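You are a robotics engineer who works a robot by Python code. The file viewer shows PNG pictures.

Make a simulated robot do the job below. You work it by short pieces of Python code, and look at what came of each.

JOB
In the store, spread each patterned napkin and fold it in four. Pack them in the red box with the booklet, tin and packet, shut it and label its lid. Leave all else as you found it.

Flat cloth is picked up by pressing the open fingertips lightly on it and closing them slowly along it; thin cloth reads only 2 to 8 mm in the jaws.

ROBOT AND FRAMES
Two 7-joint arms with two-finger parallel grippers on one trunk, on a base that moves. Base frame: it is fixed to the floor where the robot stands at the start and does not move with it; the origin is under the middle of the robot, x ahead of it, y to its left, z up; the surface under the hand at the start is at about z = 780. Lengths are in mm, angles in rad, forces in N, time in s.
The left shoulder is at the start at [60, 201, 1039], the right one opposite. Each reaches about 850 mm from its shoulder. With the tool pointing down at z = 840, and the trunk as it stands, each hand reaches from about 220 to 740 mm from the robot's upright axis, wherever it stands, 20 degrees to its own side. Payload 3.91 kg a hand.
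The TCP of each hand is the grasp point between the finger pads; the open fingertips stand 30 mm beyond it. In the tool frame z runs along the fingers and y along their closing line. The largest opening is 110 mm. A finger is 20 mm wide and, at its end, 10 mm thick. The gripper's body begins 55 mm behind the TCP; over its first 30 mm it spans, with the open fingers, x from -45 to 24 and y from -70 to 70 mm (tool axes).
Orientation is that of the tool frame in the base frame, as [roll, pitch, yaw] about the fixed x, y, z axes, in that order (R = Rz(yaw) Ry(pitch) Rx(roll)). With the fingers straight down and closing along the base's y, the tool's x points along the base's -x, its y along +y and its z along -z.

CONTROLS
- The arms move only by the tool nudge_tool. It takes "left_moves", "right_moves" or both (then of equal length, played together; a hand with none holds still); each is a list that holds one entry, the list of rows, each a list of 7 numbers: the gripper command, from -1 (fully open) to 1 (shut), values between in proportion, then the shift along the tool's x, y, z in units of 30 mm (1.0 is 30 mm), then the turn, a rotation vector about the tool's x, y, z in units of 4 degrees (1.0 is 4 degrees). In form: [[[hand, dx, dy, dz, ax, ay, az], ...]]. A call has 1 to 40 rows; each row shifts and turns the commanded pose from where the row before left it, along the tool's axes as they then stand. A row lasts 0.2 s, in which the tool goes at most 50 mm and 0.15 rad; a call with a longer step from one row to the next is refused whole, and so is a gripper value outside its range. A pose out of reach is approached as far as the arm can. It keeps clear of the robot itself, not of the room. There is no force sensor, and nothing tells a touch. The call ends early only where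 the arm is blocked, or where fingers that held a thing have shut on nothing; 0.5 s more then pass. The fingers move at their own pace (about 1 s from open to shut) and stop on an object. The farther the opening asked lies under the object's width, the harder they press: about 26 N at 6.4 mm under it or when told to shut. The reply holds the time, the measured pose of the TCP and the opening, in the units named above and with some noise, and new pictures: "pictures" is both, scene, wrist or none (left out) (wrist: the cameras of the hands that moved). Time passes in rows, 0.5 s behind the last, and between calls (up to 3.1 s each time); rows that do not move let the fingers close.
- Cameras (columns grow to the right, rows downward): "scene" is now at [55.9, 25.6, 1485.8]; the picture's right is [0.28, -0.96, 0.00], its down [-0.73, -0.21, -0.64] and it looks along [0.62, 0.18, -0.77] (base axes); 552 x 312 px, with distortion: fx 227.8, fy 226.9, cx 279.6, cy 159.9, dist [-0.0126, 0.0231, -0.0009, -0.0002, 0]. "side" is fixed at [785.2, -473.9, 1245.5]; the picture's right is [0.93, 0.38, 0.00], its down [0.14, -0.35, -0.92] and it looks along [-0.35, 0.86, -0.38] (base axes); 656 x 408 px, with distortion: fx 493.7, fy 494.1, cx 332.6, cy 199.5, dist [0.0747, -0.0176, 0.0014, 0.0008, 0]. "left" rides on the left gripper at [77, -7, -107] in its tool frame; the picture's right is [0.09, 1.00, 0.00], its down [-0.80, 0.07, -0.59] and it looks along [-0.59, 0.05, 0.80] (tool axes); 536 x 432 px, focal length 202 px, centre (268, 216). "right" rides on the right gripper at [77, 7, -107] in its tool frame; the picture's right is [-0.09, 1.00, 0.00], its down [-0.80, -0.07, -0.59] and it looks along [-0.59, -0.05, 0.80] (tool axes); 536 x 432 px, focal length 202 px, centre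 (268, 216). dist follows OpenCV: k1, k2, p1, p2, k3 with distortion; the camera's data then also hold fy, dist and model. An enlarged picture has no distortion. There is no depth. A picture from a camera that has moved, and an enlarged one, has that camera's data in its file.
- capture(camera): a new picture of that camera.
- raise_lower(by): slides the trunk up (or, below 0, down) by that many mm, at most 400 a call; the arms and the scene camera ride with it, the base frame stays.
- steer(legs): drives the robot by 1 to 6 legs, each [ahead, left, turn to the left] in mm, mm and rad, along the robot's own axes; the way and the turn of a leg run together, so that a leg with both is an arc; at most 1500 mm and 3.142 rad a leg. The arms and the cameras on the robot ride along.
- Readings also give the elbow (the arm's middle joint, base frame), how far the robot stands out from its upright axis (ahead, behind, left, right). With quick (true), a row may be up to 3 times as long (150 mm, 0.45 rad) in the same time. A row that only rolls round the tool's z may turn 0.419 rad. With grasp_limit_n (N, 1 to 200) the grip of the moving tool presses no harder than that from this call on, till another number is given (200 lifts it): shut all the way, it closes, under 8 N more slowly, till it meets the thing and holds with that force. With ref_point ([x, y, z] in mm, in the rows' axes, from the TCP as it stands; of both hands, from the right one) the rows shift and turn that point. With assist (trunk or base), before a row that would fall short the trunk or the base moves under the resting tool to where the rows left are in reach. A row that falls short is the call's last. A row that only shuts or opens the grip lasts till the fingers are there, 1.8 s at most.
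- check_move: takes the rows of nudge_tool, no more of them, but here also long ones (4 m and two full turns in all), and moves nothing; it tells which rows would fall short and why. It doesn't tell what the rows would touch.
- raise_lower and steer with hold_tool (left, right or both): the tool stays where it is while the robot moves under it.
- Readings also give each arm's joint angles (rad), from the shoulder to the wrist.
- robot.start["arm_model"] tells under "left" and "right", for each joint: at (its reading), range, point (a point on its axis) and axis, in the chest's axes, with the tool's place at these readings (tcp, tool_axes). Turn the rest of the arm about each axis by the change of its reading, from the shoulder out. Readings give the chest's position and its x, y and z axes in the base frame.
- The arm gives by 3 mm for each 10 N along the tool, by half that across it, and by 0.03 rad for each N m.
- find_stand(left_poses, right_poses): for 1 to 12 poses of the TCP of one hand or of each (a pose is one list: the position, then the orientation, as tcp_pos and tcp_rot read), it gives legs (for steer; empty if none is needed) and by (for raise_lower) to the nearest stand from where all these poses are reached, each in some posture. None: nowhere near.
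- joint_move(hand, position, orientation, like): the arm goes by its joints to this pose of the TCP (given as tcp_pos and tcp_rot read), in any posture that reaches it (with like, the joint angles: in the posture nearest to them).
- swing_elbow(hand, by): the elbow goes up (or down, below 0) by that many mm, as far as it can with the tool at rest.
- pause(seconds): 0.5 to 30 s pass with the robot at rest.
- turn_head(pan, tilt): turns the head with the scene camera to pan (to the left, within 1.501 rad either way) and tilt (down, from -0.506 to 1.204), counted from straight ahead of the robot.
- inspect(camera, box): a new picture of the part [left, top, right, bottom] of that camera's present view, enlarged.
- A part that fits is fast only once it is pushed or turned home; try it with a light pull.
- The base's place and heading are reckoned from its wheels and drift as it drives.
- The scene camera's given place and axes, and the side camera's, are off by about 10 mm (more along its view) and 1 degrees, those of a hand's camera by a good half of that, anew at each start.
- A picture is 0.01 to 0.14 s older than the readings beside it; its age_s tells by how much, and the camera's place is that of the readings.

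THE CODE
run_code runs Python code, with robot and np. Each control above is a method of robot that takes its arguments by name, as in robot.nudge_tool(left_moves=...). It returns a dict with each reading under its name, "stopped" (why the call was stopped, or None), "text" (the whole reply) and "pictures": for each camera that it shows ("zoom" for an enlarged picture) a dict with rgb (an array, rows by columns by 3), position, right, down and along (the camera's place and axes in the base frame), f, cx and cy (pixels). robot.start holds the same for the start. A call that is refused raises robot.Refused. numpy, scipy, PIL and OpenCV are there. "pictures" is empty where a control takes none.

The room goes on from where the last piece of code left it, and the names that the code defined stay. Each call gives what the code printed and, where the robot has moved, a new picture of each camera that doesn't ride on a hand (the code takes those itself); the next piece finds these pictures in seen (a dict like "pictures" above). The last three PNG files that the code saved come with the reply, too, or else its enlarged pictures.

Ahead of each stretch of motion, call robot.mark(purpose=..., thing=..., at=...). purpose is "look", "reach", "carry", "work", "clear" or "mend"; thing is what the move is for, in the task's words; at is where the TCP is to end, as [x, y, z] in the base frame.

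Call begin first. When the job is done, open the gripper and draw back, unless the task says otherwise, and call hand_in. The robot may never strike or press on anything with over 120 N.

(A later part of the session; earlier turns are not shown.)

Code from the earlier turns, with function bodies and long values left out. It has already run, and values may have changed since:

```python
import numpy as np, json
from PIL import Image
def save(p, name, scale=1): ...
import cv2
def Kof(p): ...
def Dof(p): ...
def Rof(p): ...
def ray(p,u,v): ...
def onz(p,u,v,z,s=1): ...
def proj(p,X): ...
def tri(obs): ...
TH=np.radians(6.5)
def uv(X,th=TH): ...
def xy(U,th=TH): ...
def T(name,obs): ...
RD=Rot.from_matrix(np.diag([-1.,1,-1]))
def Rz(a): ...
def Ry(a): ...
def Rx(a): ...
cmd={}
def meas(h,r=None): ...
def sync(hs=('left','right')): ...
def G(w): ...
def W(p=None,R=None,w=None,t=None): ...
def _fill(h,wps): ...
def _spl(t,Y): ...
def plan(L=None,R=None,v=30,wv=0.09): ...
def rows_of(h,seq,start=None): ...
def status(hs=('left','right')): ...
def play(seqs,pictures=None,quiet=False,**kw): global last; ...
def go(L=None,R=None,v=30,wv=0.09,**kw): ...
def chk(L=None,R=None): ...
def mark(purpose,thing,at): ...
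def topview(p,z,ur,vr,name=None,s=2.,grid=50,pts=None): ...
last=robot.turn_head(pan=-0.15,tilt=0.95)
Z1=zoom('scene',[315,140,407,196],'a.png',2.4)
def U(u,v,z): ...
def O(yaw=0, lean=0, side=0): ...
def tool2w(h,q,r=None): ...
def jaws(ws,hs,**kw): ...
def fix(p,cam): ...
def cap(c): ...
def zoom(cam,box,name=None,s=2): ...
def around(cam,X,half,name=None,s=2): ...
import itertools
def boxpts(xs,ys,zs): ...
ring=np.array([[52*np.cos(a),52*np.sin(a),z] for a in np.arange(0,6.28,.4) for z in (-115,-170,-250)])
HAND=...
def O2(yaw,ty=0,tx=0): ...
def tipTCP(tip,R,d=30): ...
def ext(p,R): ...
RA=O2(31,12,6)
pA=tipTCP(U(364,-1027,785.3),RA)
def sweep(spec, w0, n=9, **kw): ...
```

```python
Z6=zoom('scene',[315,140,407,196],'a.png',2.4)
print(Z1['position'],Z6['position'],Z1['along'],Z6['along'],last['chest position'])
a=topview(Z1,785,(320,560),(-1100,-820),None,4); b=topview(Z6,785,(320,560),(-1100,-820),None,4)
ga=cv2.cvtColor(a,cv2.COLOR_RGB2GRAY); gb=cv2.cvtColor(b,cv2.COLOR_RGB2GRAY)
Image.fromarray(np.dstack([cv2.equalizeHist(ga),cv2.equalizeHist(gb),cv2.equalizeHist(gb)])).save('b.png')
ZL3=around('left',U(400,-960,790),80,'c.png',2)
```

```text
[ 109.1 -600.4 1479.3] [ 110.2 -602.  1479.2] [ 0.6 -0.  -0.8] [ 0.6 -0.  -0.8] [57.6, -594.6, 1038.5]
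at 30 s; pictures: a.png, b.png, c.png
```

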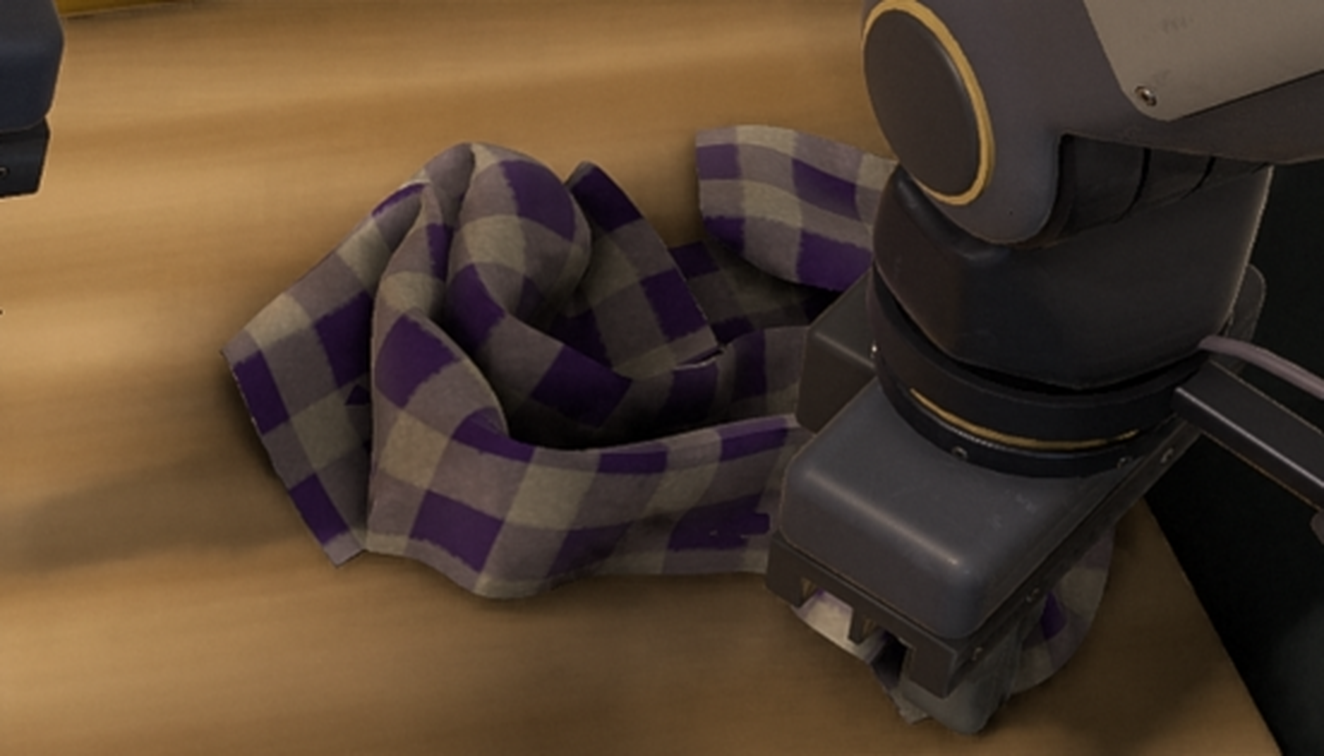

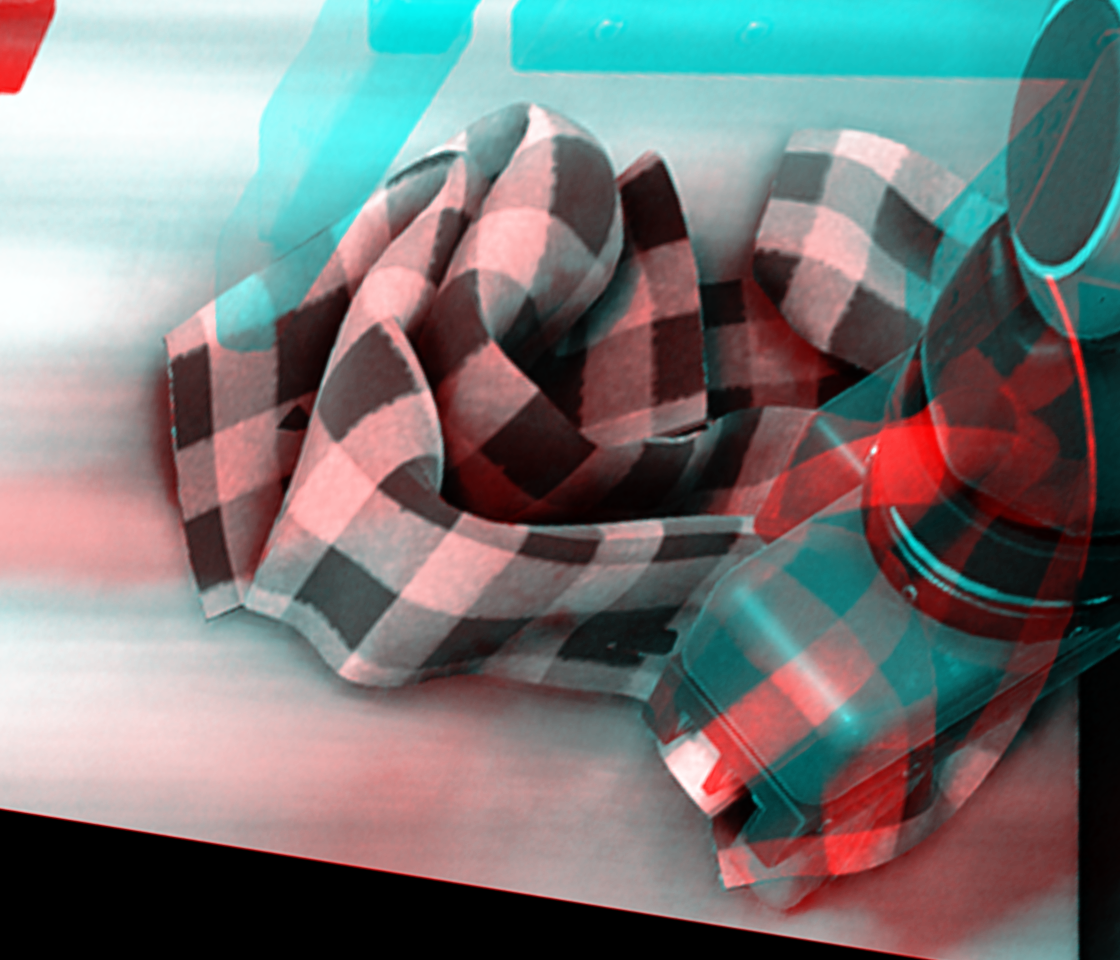

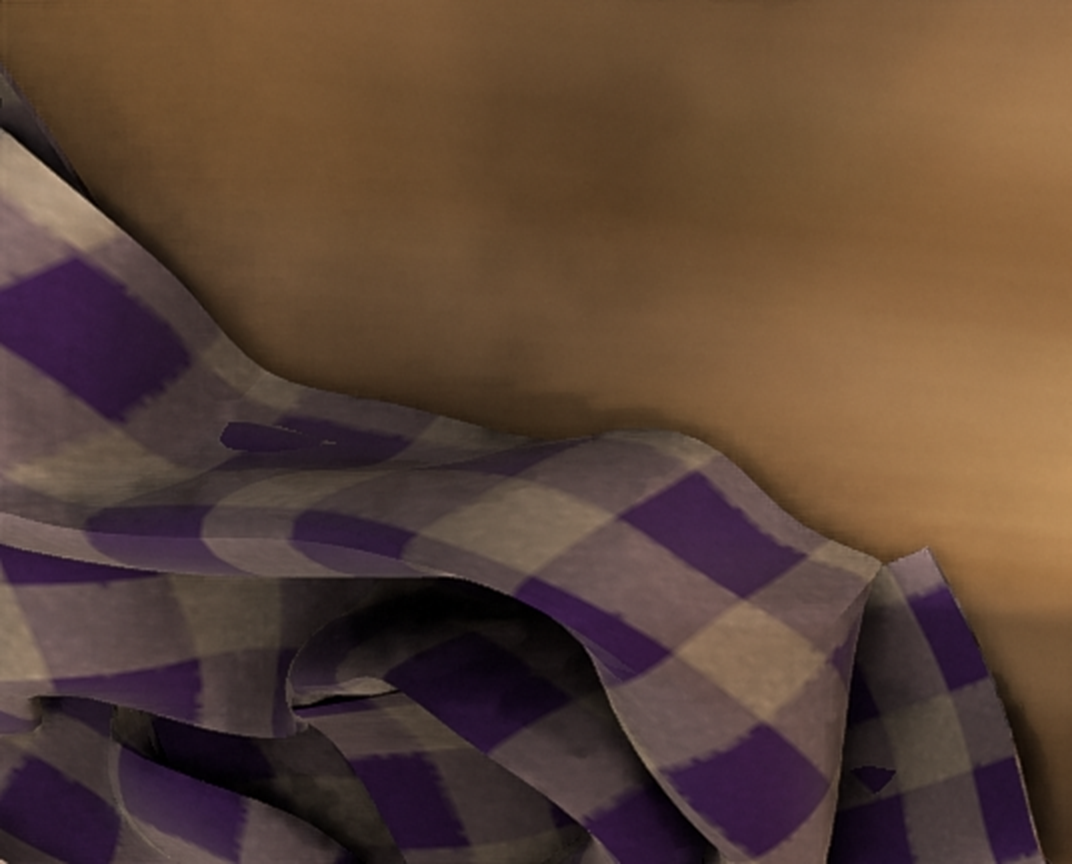

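```python
RA=O2(28,6,0); pA=tipTCP(U(388,-1003,782),RA)
print(ext(pA,RA),[uv(pA+RA.apply(q)).round(1) for q in ([10,45,30],[-10,45,30],[10,-45,30],[-10,-45,30])])
mark('mend','patterned napkin, fold by the front right corner',pA)
go(R=[W(cmd['right'][0]+[0,0,25],None,10,t=1.5),W(pA+[-8,0,50],O2(29,8,2),90,t=3),W(pA+[0,0,25],RA,90,t=2),W(pA,RA,90,t=2)],v=16)
ZR3=around('right',U(388,-1003,790),110,'a.png',2)
sweep({'right':0.0},90,n=10)
ZR4=around('right',U(388,-1003,790),110,'b.png',2)
Z6=zoom('scene',[315,140,407,196],'c.png',2.4)
```

```text
(array([  297., -1072.,   862.]), array([ 473., -913., 1066.])) [array([ 358.1, -967.9,  783. ]), array([ 375.7, -958.6,  781. ]), array([  400.3, -1047.4,   783. ]), array([  417.9, -1038.1,   781. ])]
rows 9 t 31.7
right uvz [  390.7 -1002.7   812. ] err [-0.1 -1.1  0.2] rot err 0.1 w 90.2 elbow [ 232. -955. 1273.] q [0.339, 0.628, -0.178, 1.777, -0.469, 0.693, -0.602]
rows 13 t 36.9
right uvz [  390.6 -1002.8   812.5] err [-0.2 -1.2  0.7] rot err 0.4 w 0.0 elbow [ 232. -956. 1273.] q [0.342, 0.628, -0.175, 1.772, -0.466, 0.702, -0.607]
at 37 s; pictures: scene, side, a.png, b.png, c.png
```

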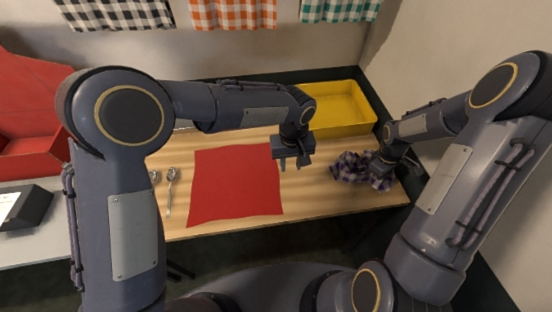

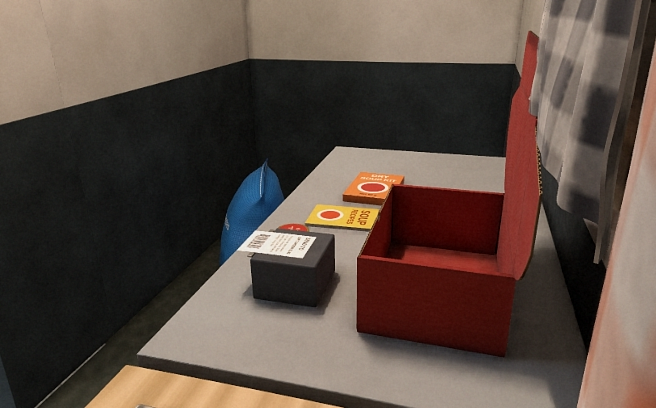

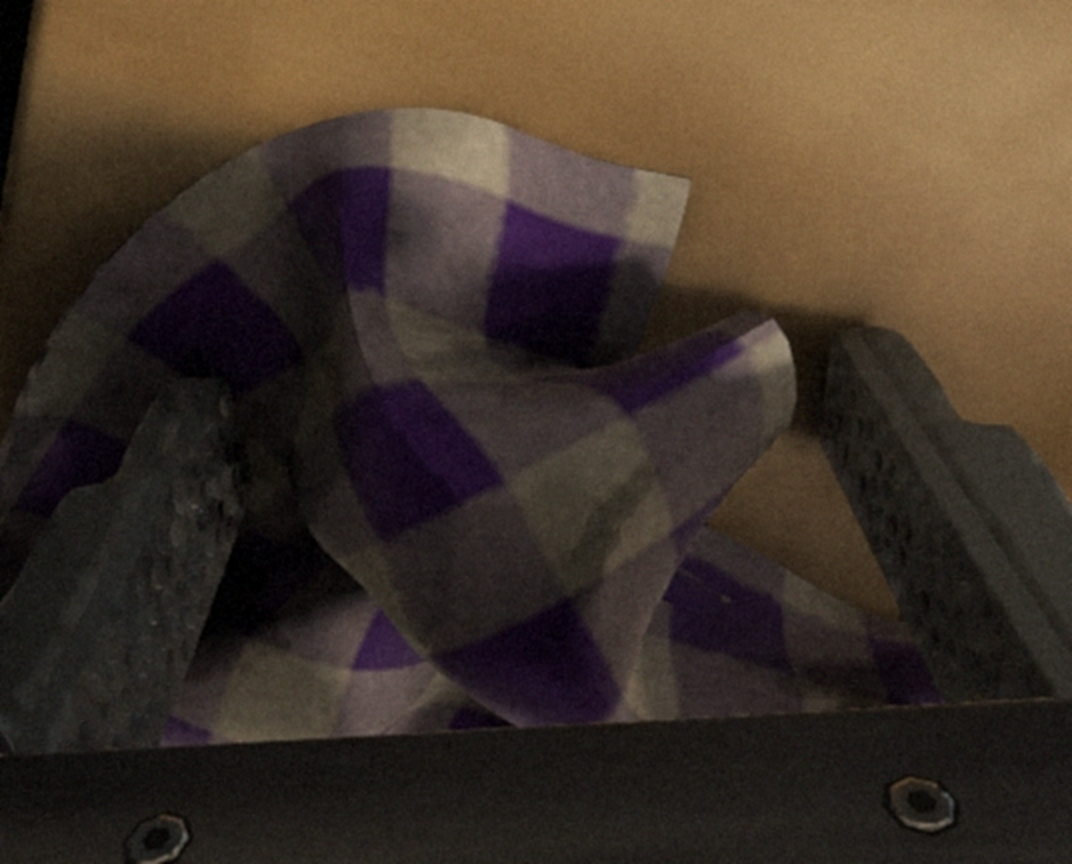

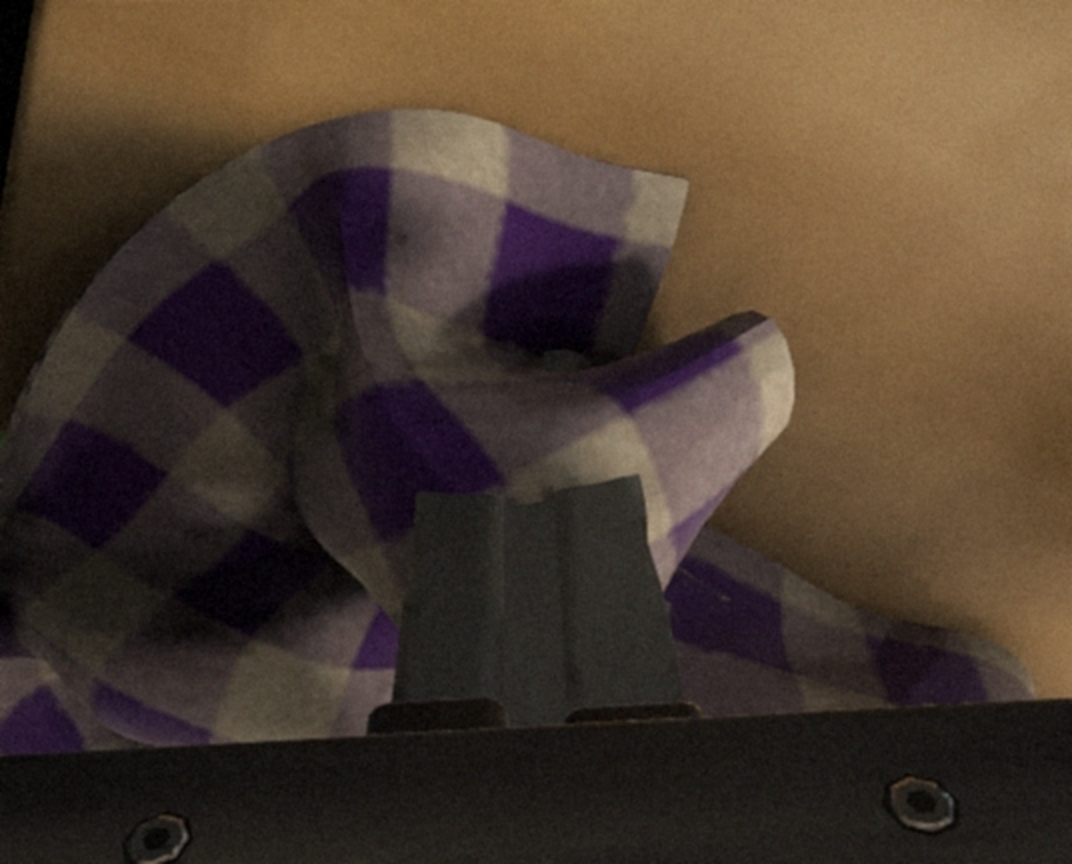

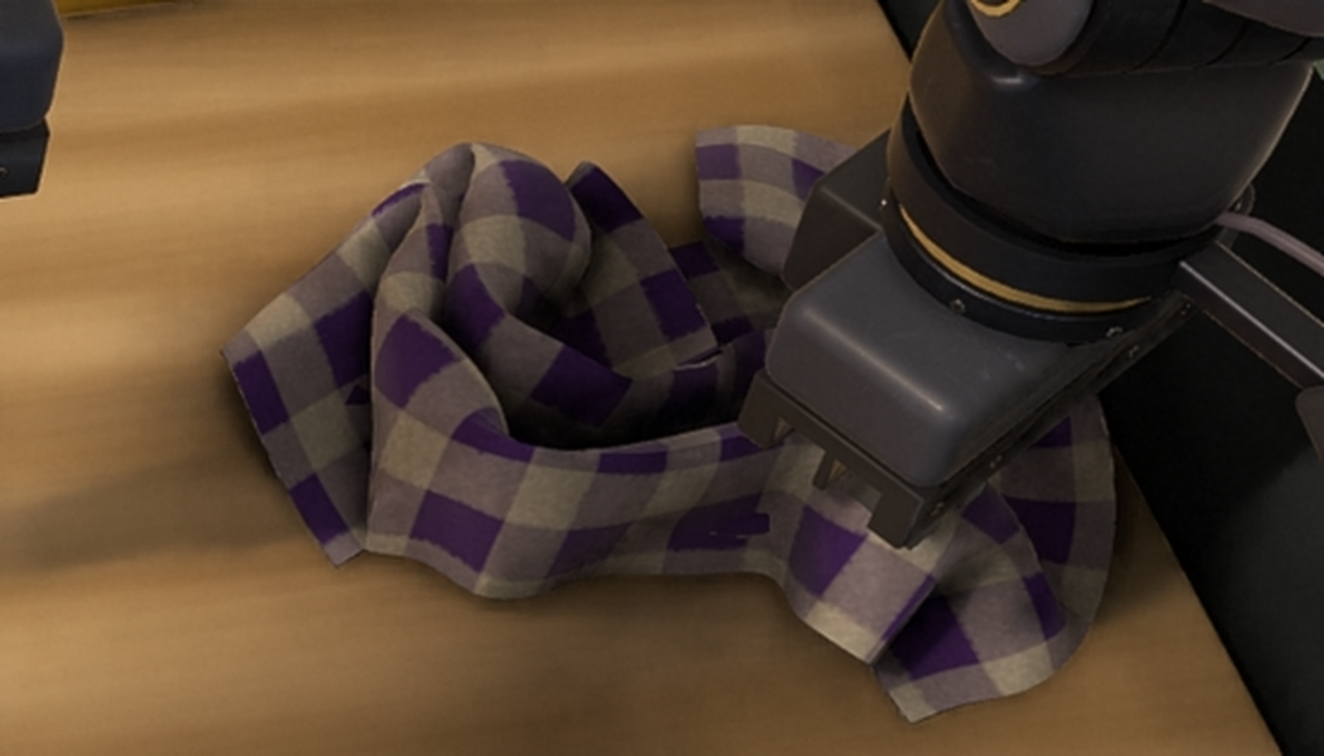

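```python
Zr=around('scene',U(480,-520,780),62,'a.png',2.4)
Zl=around('left',U(345,-640,780),70,'b.png',2)
save(cap('left'),'c.png',2)
```

```text
at 37 s; pictures: a.png, b.png, c.png
```

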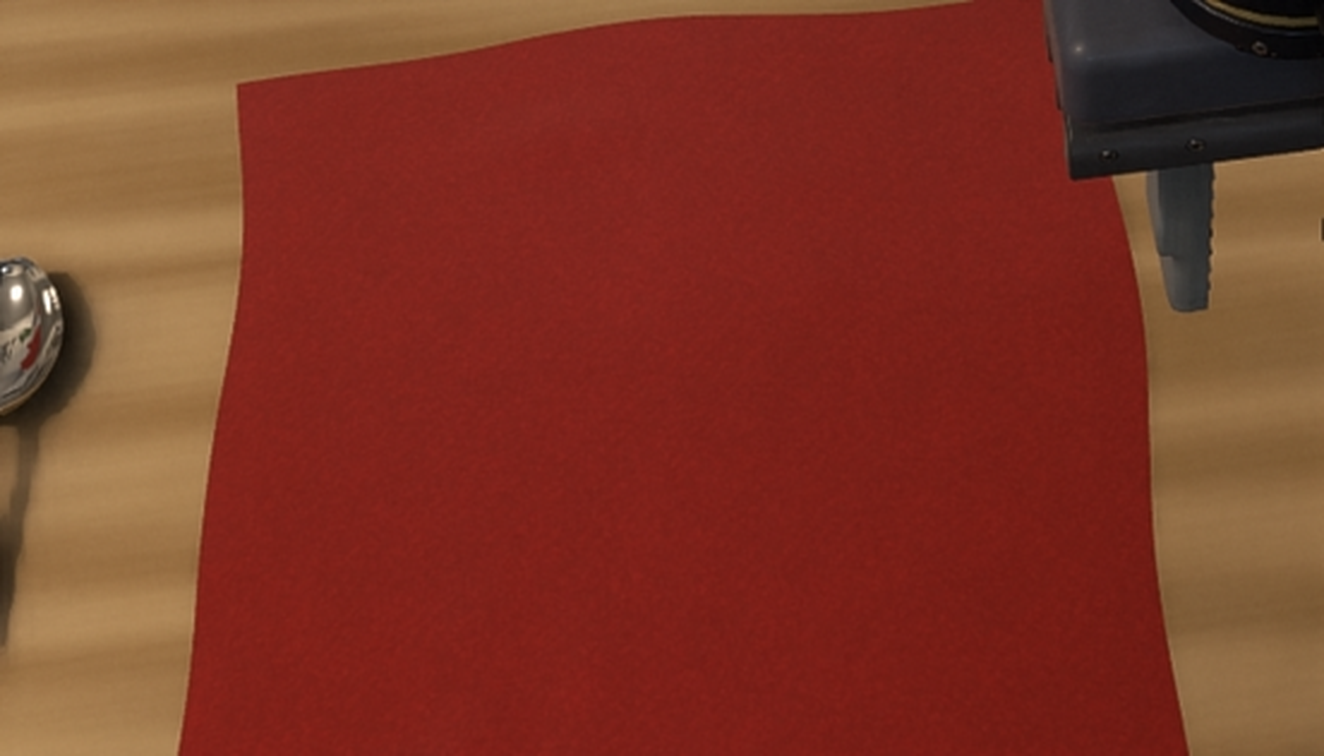

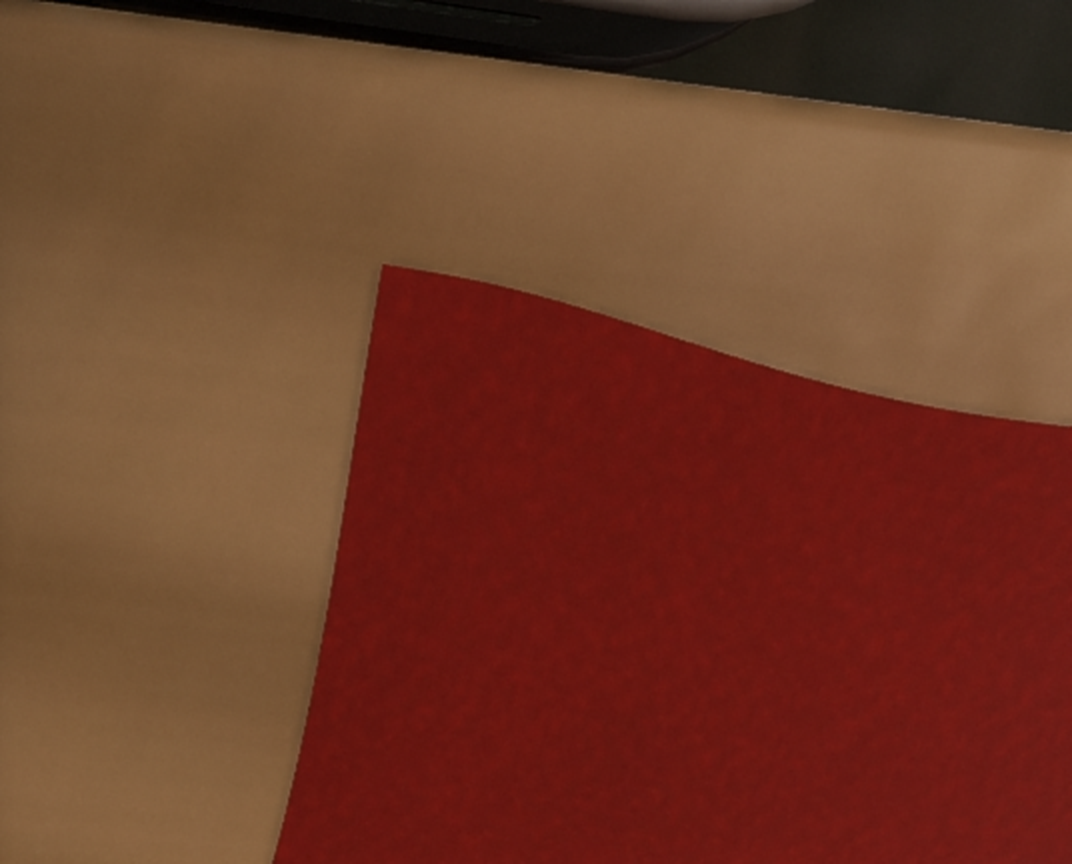

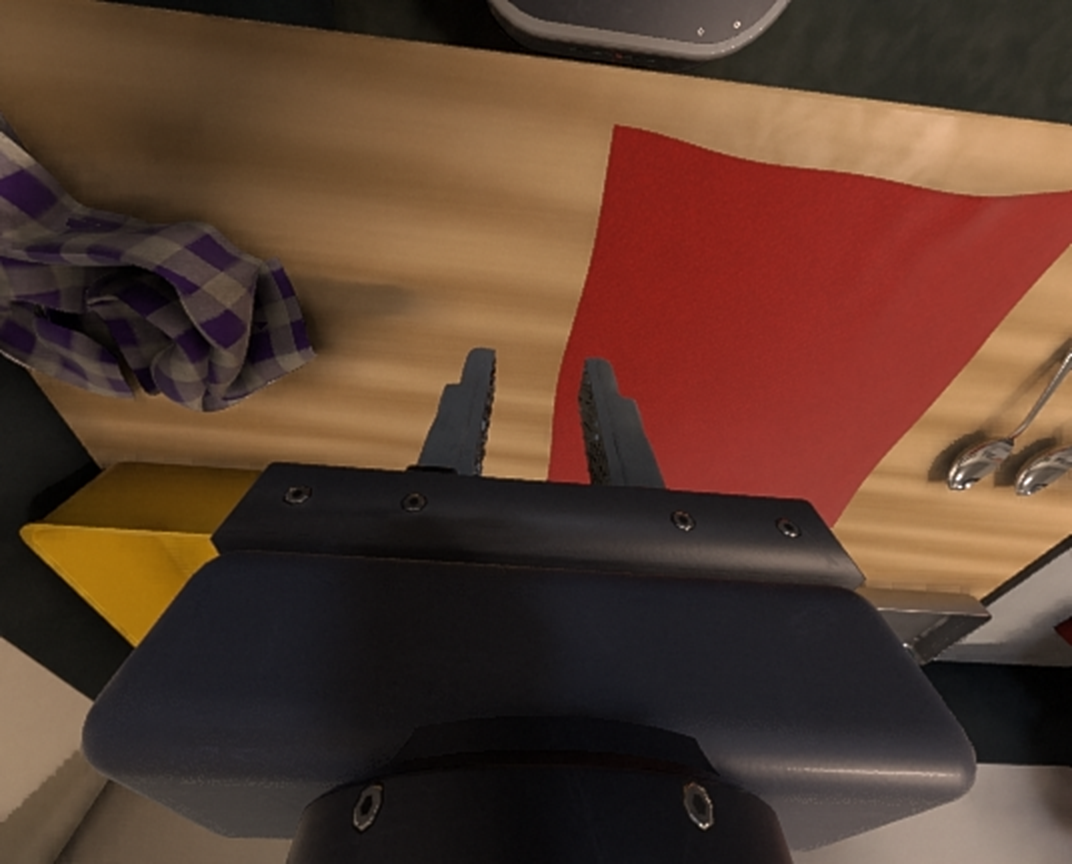

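```python
import time
mark('mend','patterned napkin',cmd['right'][0]+[0,0,70])
t0=time.time()
go(R=[W(cmd['right'][0]+xy([10,25,70]),O2(20,0,0),0)],v=16)
print('wall s',time.time()-t0)
ZR4=around('right',U(420,-980,790),130,'b.png',2)
Z6=zoom('scene',[315,140,407,196],'c.png',2.4)
```

```text
rows 5 t 38.4
right uvz [ 401.3 -977.5  882.7] err [ 0.6 -1.   0.9] rot err 0.2 w 0.0 elbow [ 184. -941. 1312.] q [0.278, 0.442, -0.147, 1.824, -0.379, 0.771, -0.506]
wall s 1.9887025356292725
at 38 s; pictures: scene, side, b.png, c.png
```

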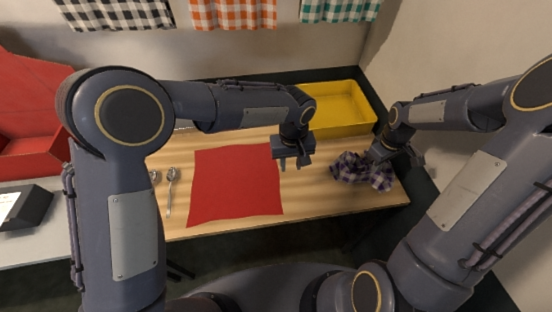

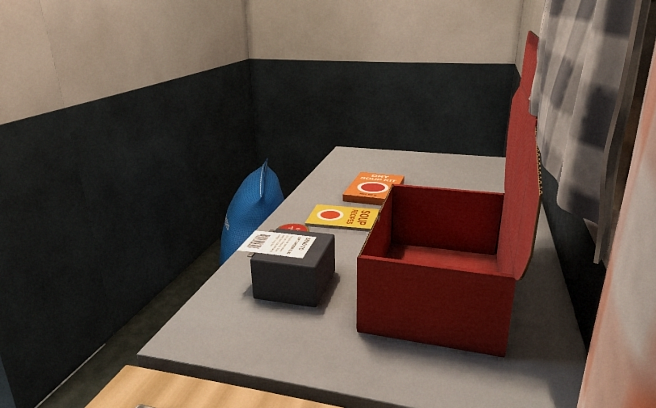

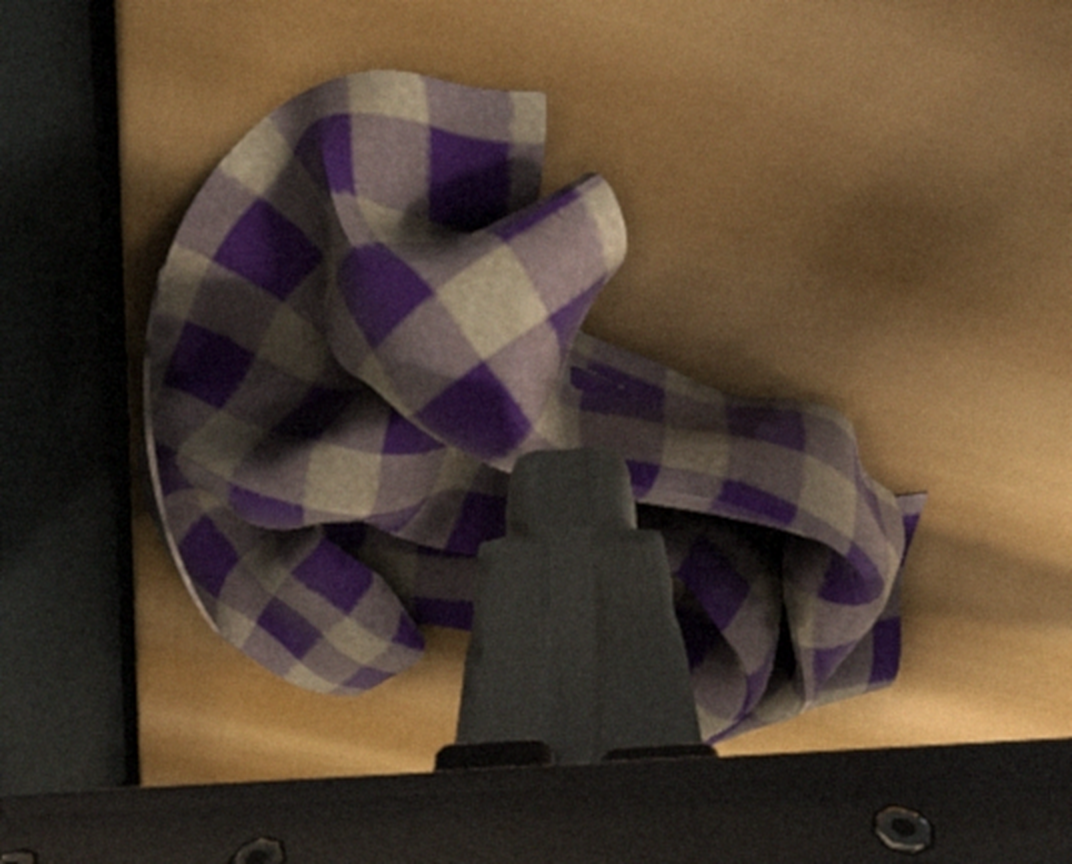

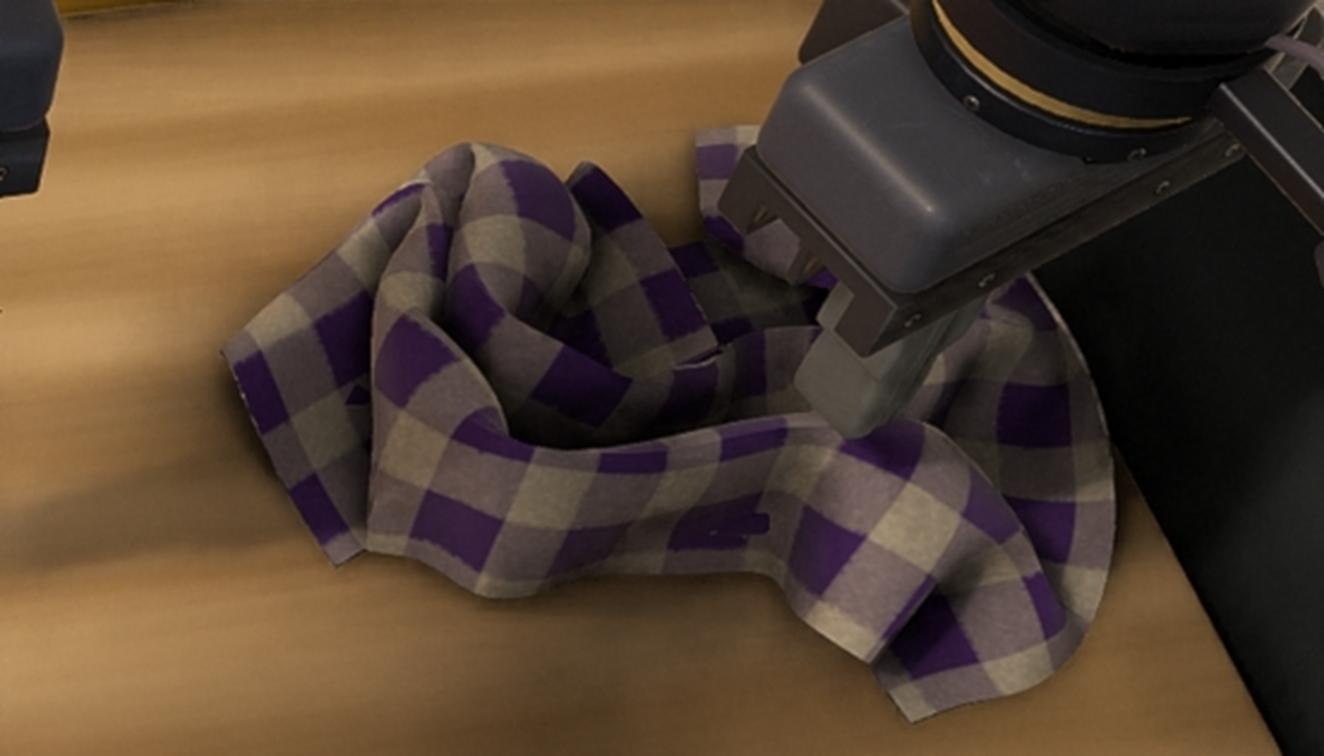

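```python
RA=O2(5,0,0); pA=U(462,-935,811)
mark('mend','patterned napkin, middle of the heap',pA)
go(R=[W(pA+[-10,-5,70],RA,110,t=5),W(pA,RA,110)],v=16)
ZR3=around('right',U(462,-935,790),130,'a.png',2)
play({'right':[(pA,RA,G(w)) for w in (90,70,50,30,12,0)]})
ZR4=around('right',U(462,-935,790),130,'b.png',2)
Z6=zoom('scene',[315,140,407,196],'c.png',2.4)
```

```text
rows 10 t 40.9
right uvz [ 462.5 -935.9  811.9] err [ 0.5 -0.9  0.9] rot err 0.2 w 110.0 elbow [ 266. -923. 1262.] q [0.175, 0.728, -0.188, 1.669, -0.333, 0.674, -0.154]
rows 6 t 44.0
right uvz [ 462.4 -935.7  811.1] err [ 0.4 -0.7  0.1] rot err 0.4 w 0.0 elbow [ 267. -923. 1262.] q [0.176, 0.731, -0.188, 1.665, -0.332, 0.675, -0.155]
at 44 s; pictures: scene, side, a.png, b.png, c.png
```

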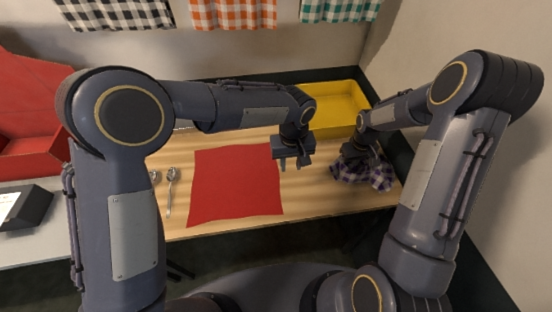

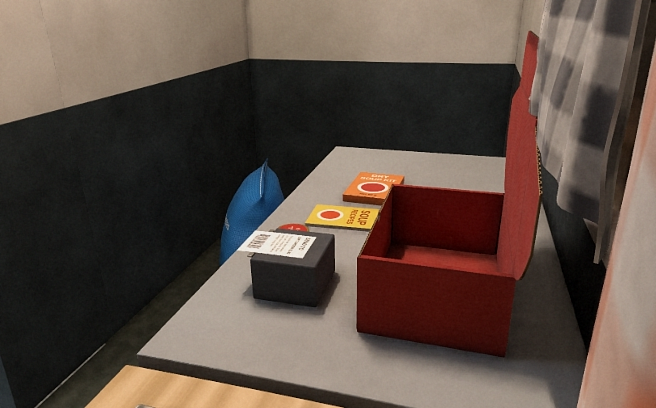

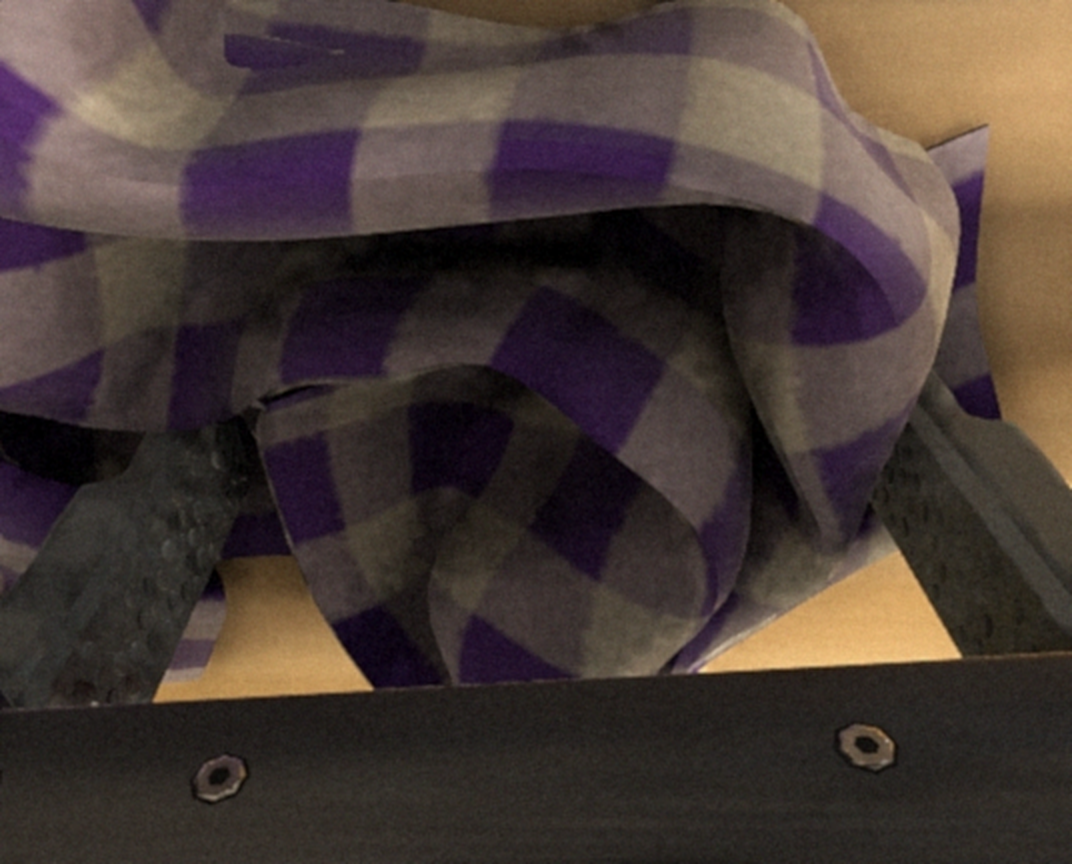

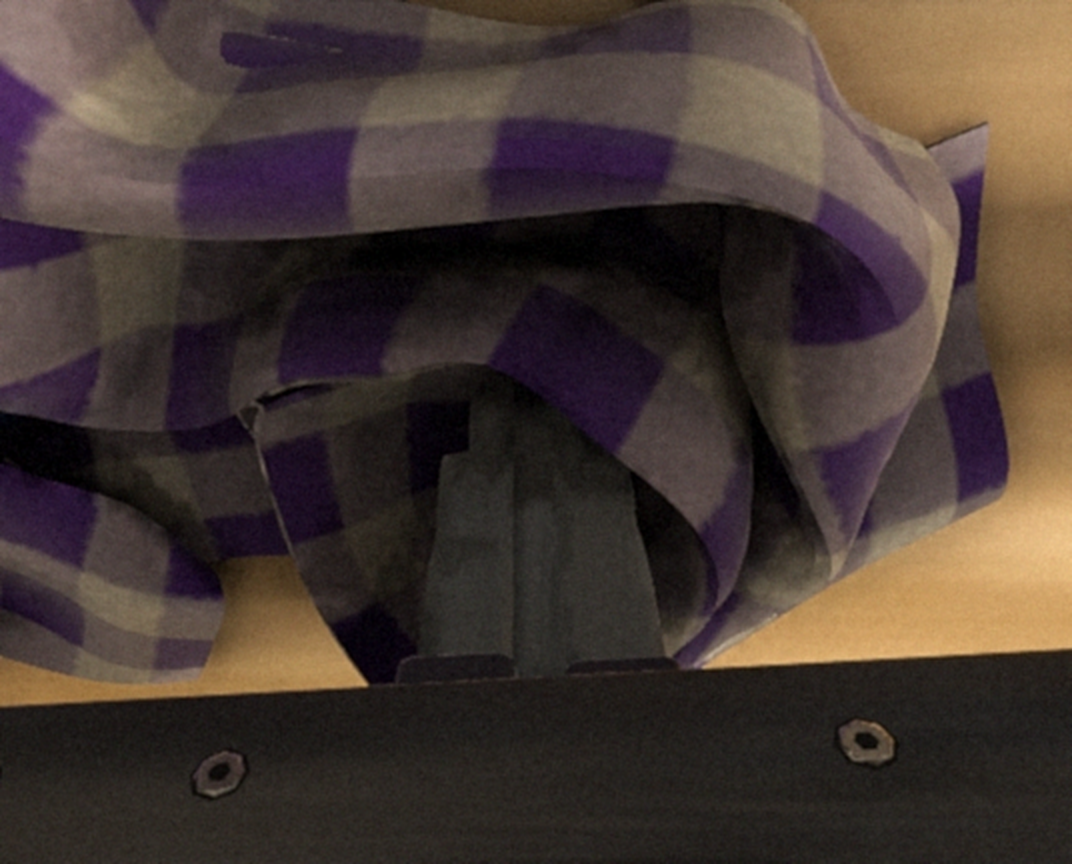

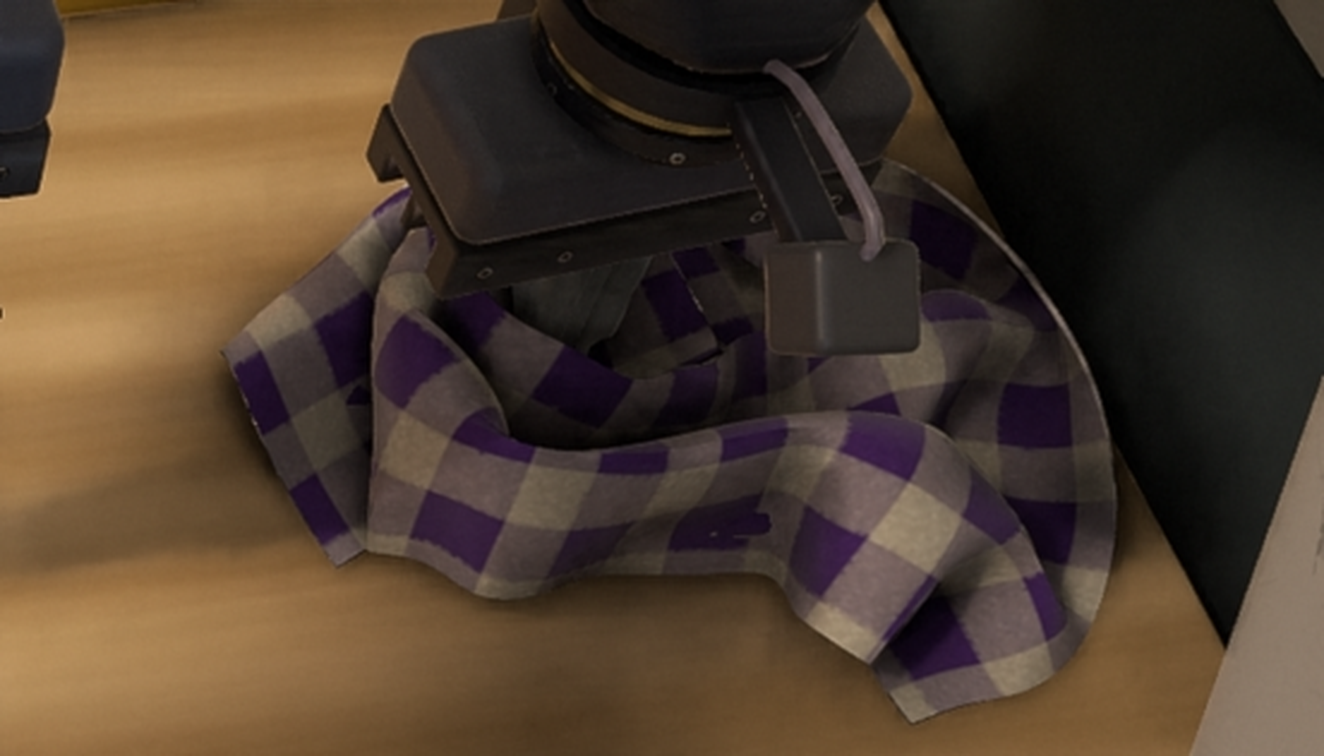

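```python
mark('clear','purple cloth',U(350,-840,1000))
go(R=[W(U(450,-925,880),O(0),40),W(U(350,-840,1000),O(0),80)],L=[W(U(400,-620,965),O(0),50),W(U(360,-380,1000),O(0),80)],v=32)
mark('look','patterned napkins',U(350,-840,1000))
last=robot.turn_head(pan=0.0,tilt=0.42)
P6=cap('scene'); save(P6,'a.png',2.5)
Z7=zoom('scene',[130,70,290,165],'b.png',2.4)
Z8=zoom('scene',[260,70,420,165],'c.png',2.4)
```

```text
rows 11 t 47.3
left uvz [ 359.7 -379.9  999.8] err [-0.3  0.1 -0.2] rot err 0.1 w 79.8 elbow [ 101. -284. 1354.] q [-0.058, 0.15, 0.079, 2.004, -0.414, 1.073, 0.361]
right uvz [ 349.9 -840.4 1000.6] err [-0.1 -0.4  0.6] rot err 0.4 w 79.5 elbow [  83. -906. 1357.] q [-0.213, 0.115, -0.155, 2.016, -0.387, 1.063, 0.251]
at 49 s; pictures: scene, side, a.png, b.png, c.png
```

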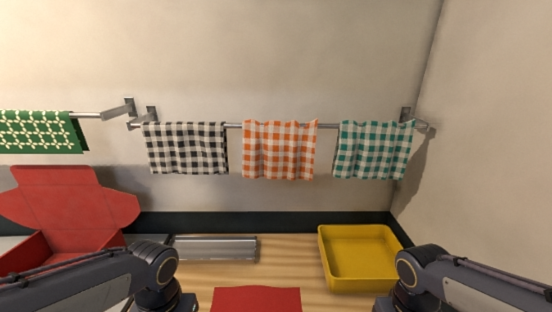

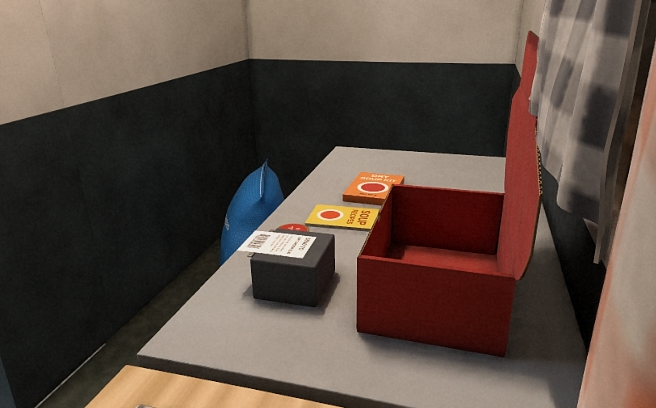

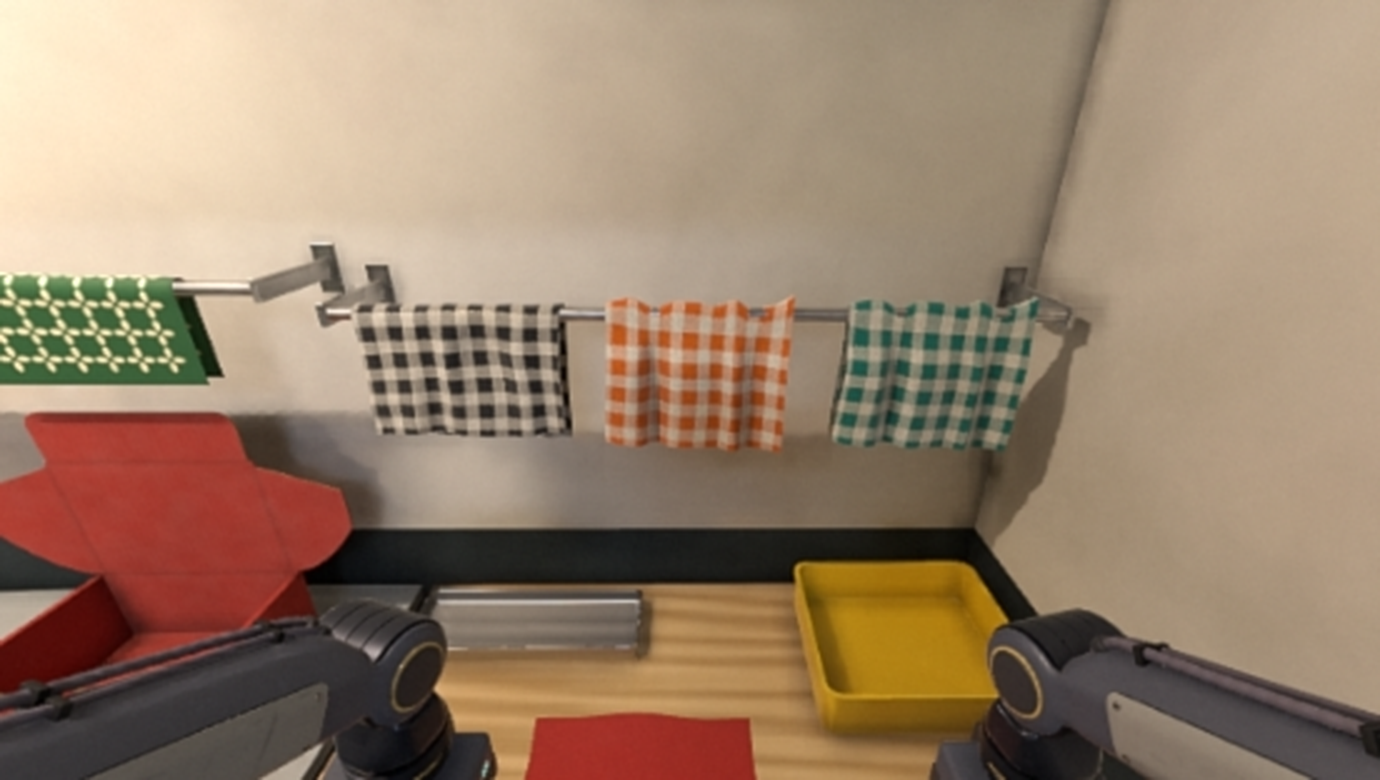

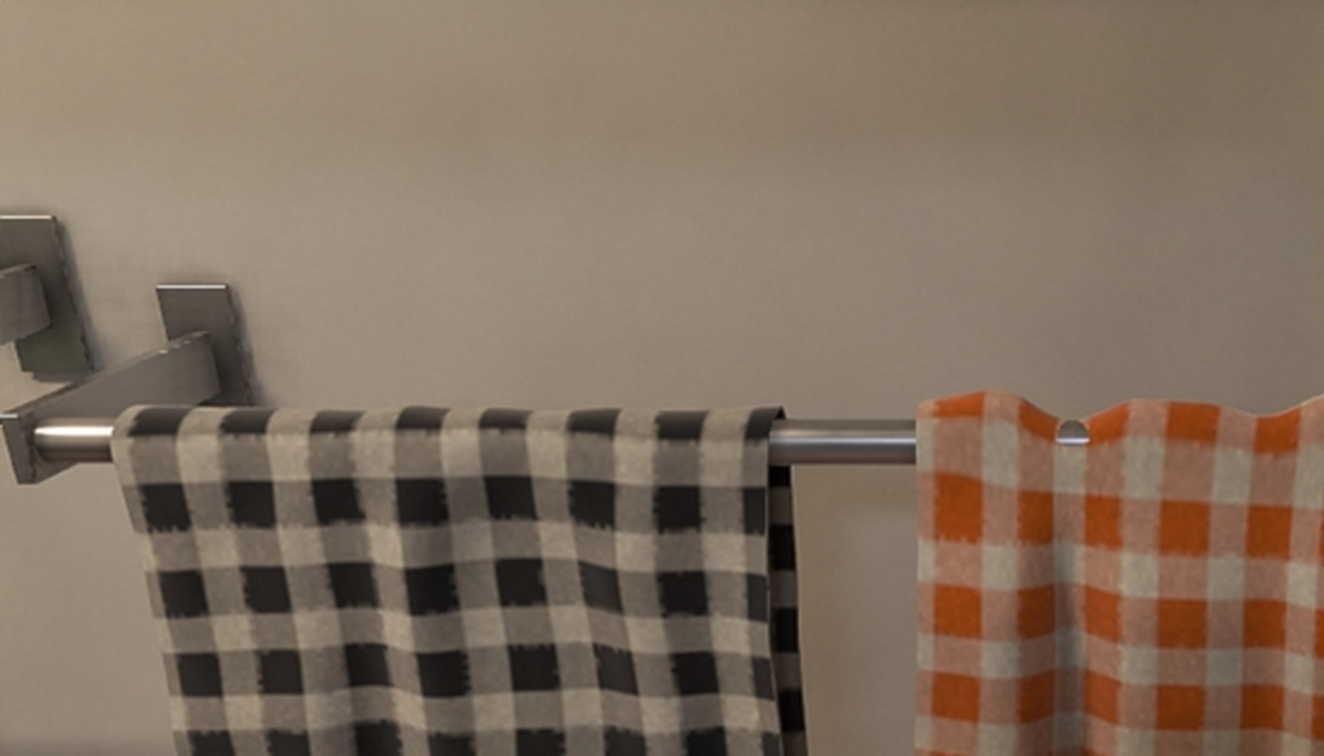

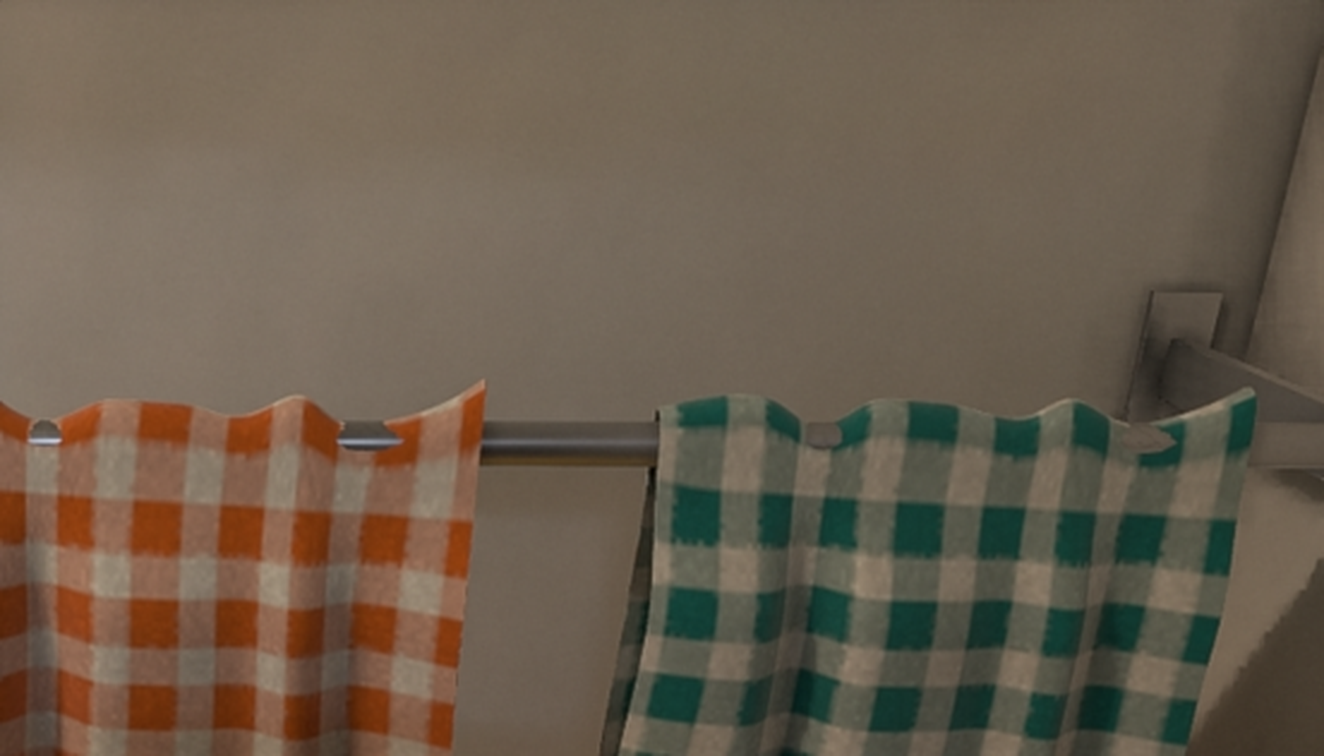

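```python
last=robot.turn_head(pan=1.5,tilt=0.6)
P7=cap('scene'); save(P7,'a.png',2.5)
save(cap('left'),'b.png',2); save(cap('right'),'c.png',2)
```

```text
at 51 s; pictures: scene, side, a.png, b.png, c.png
```

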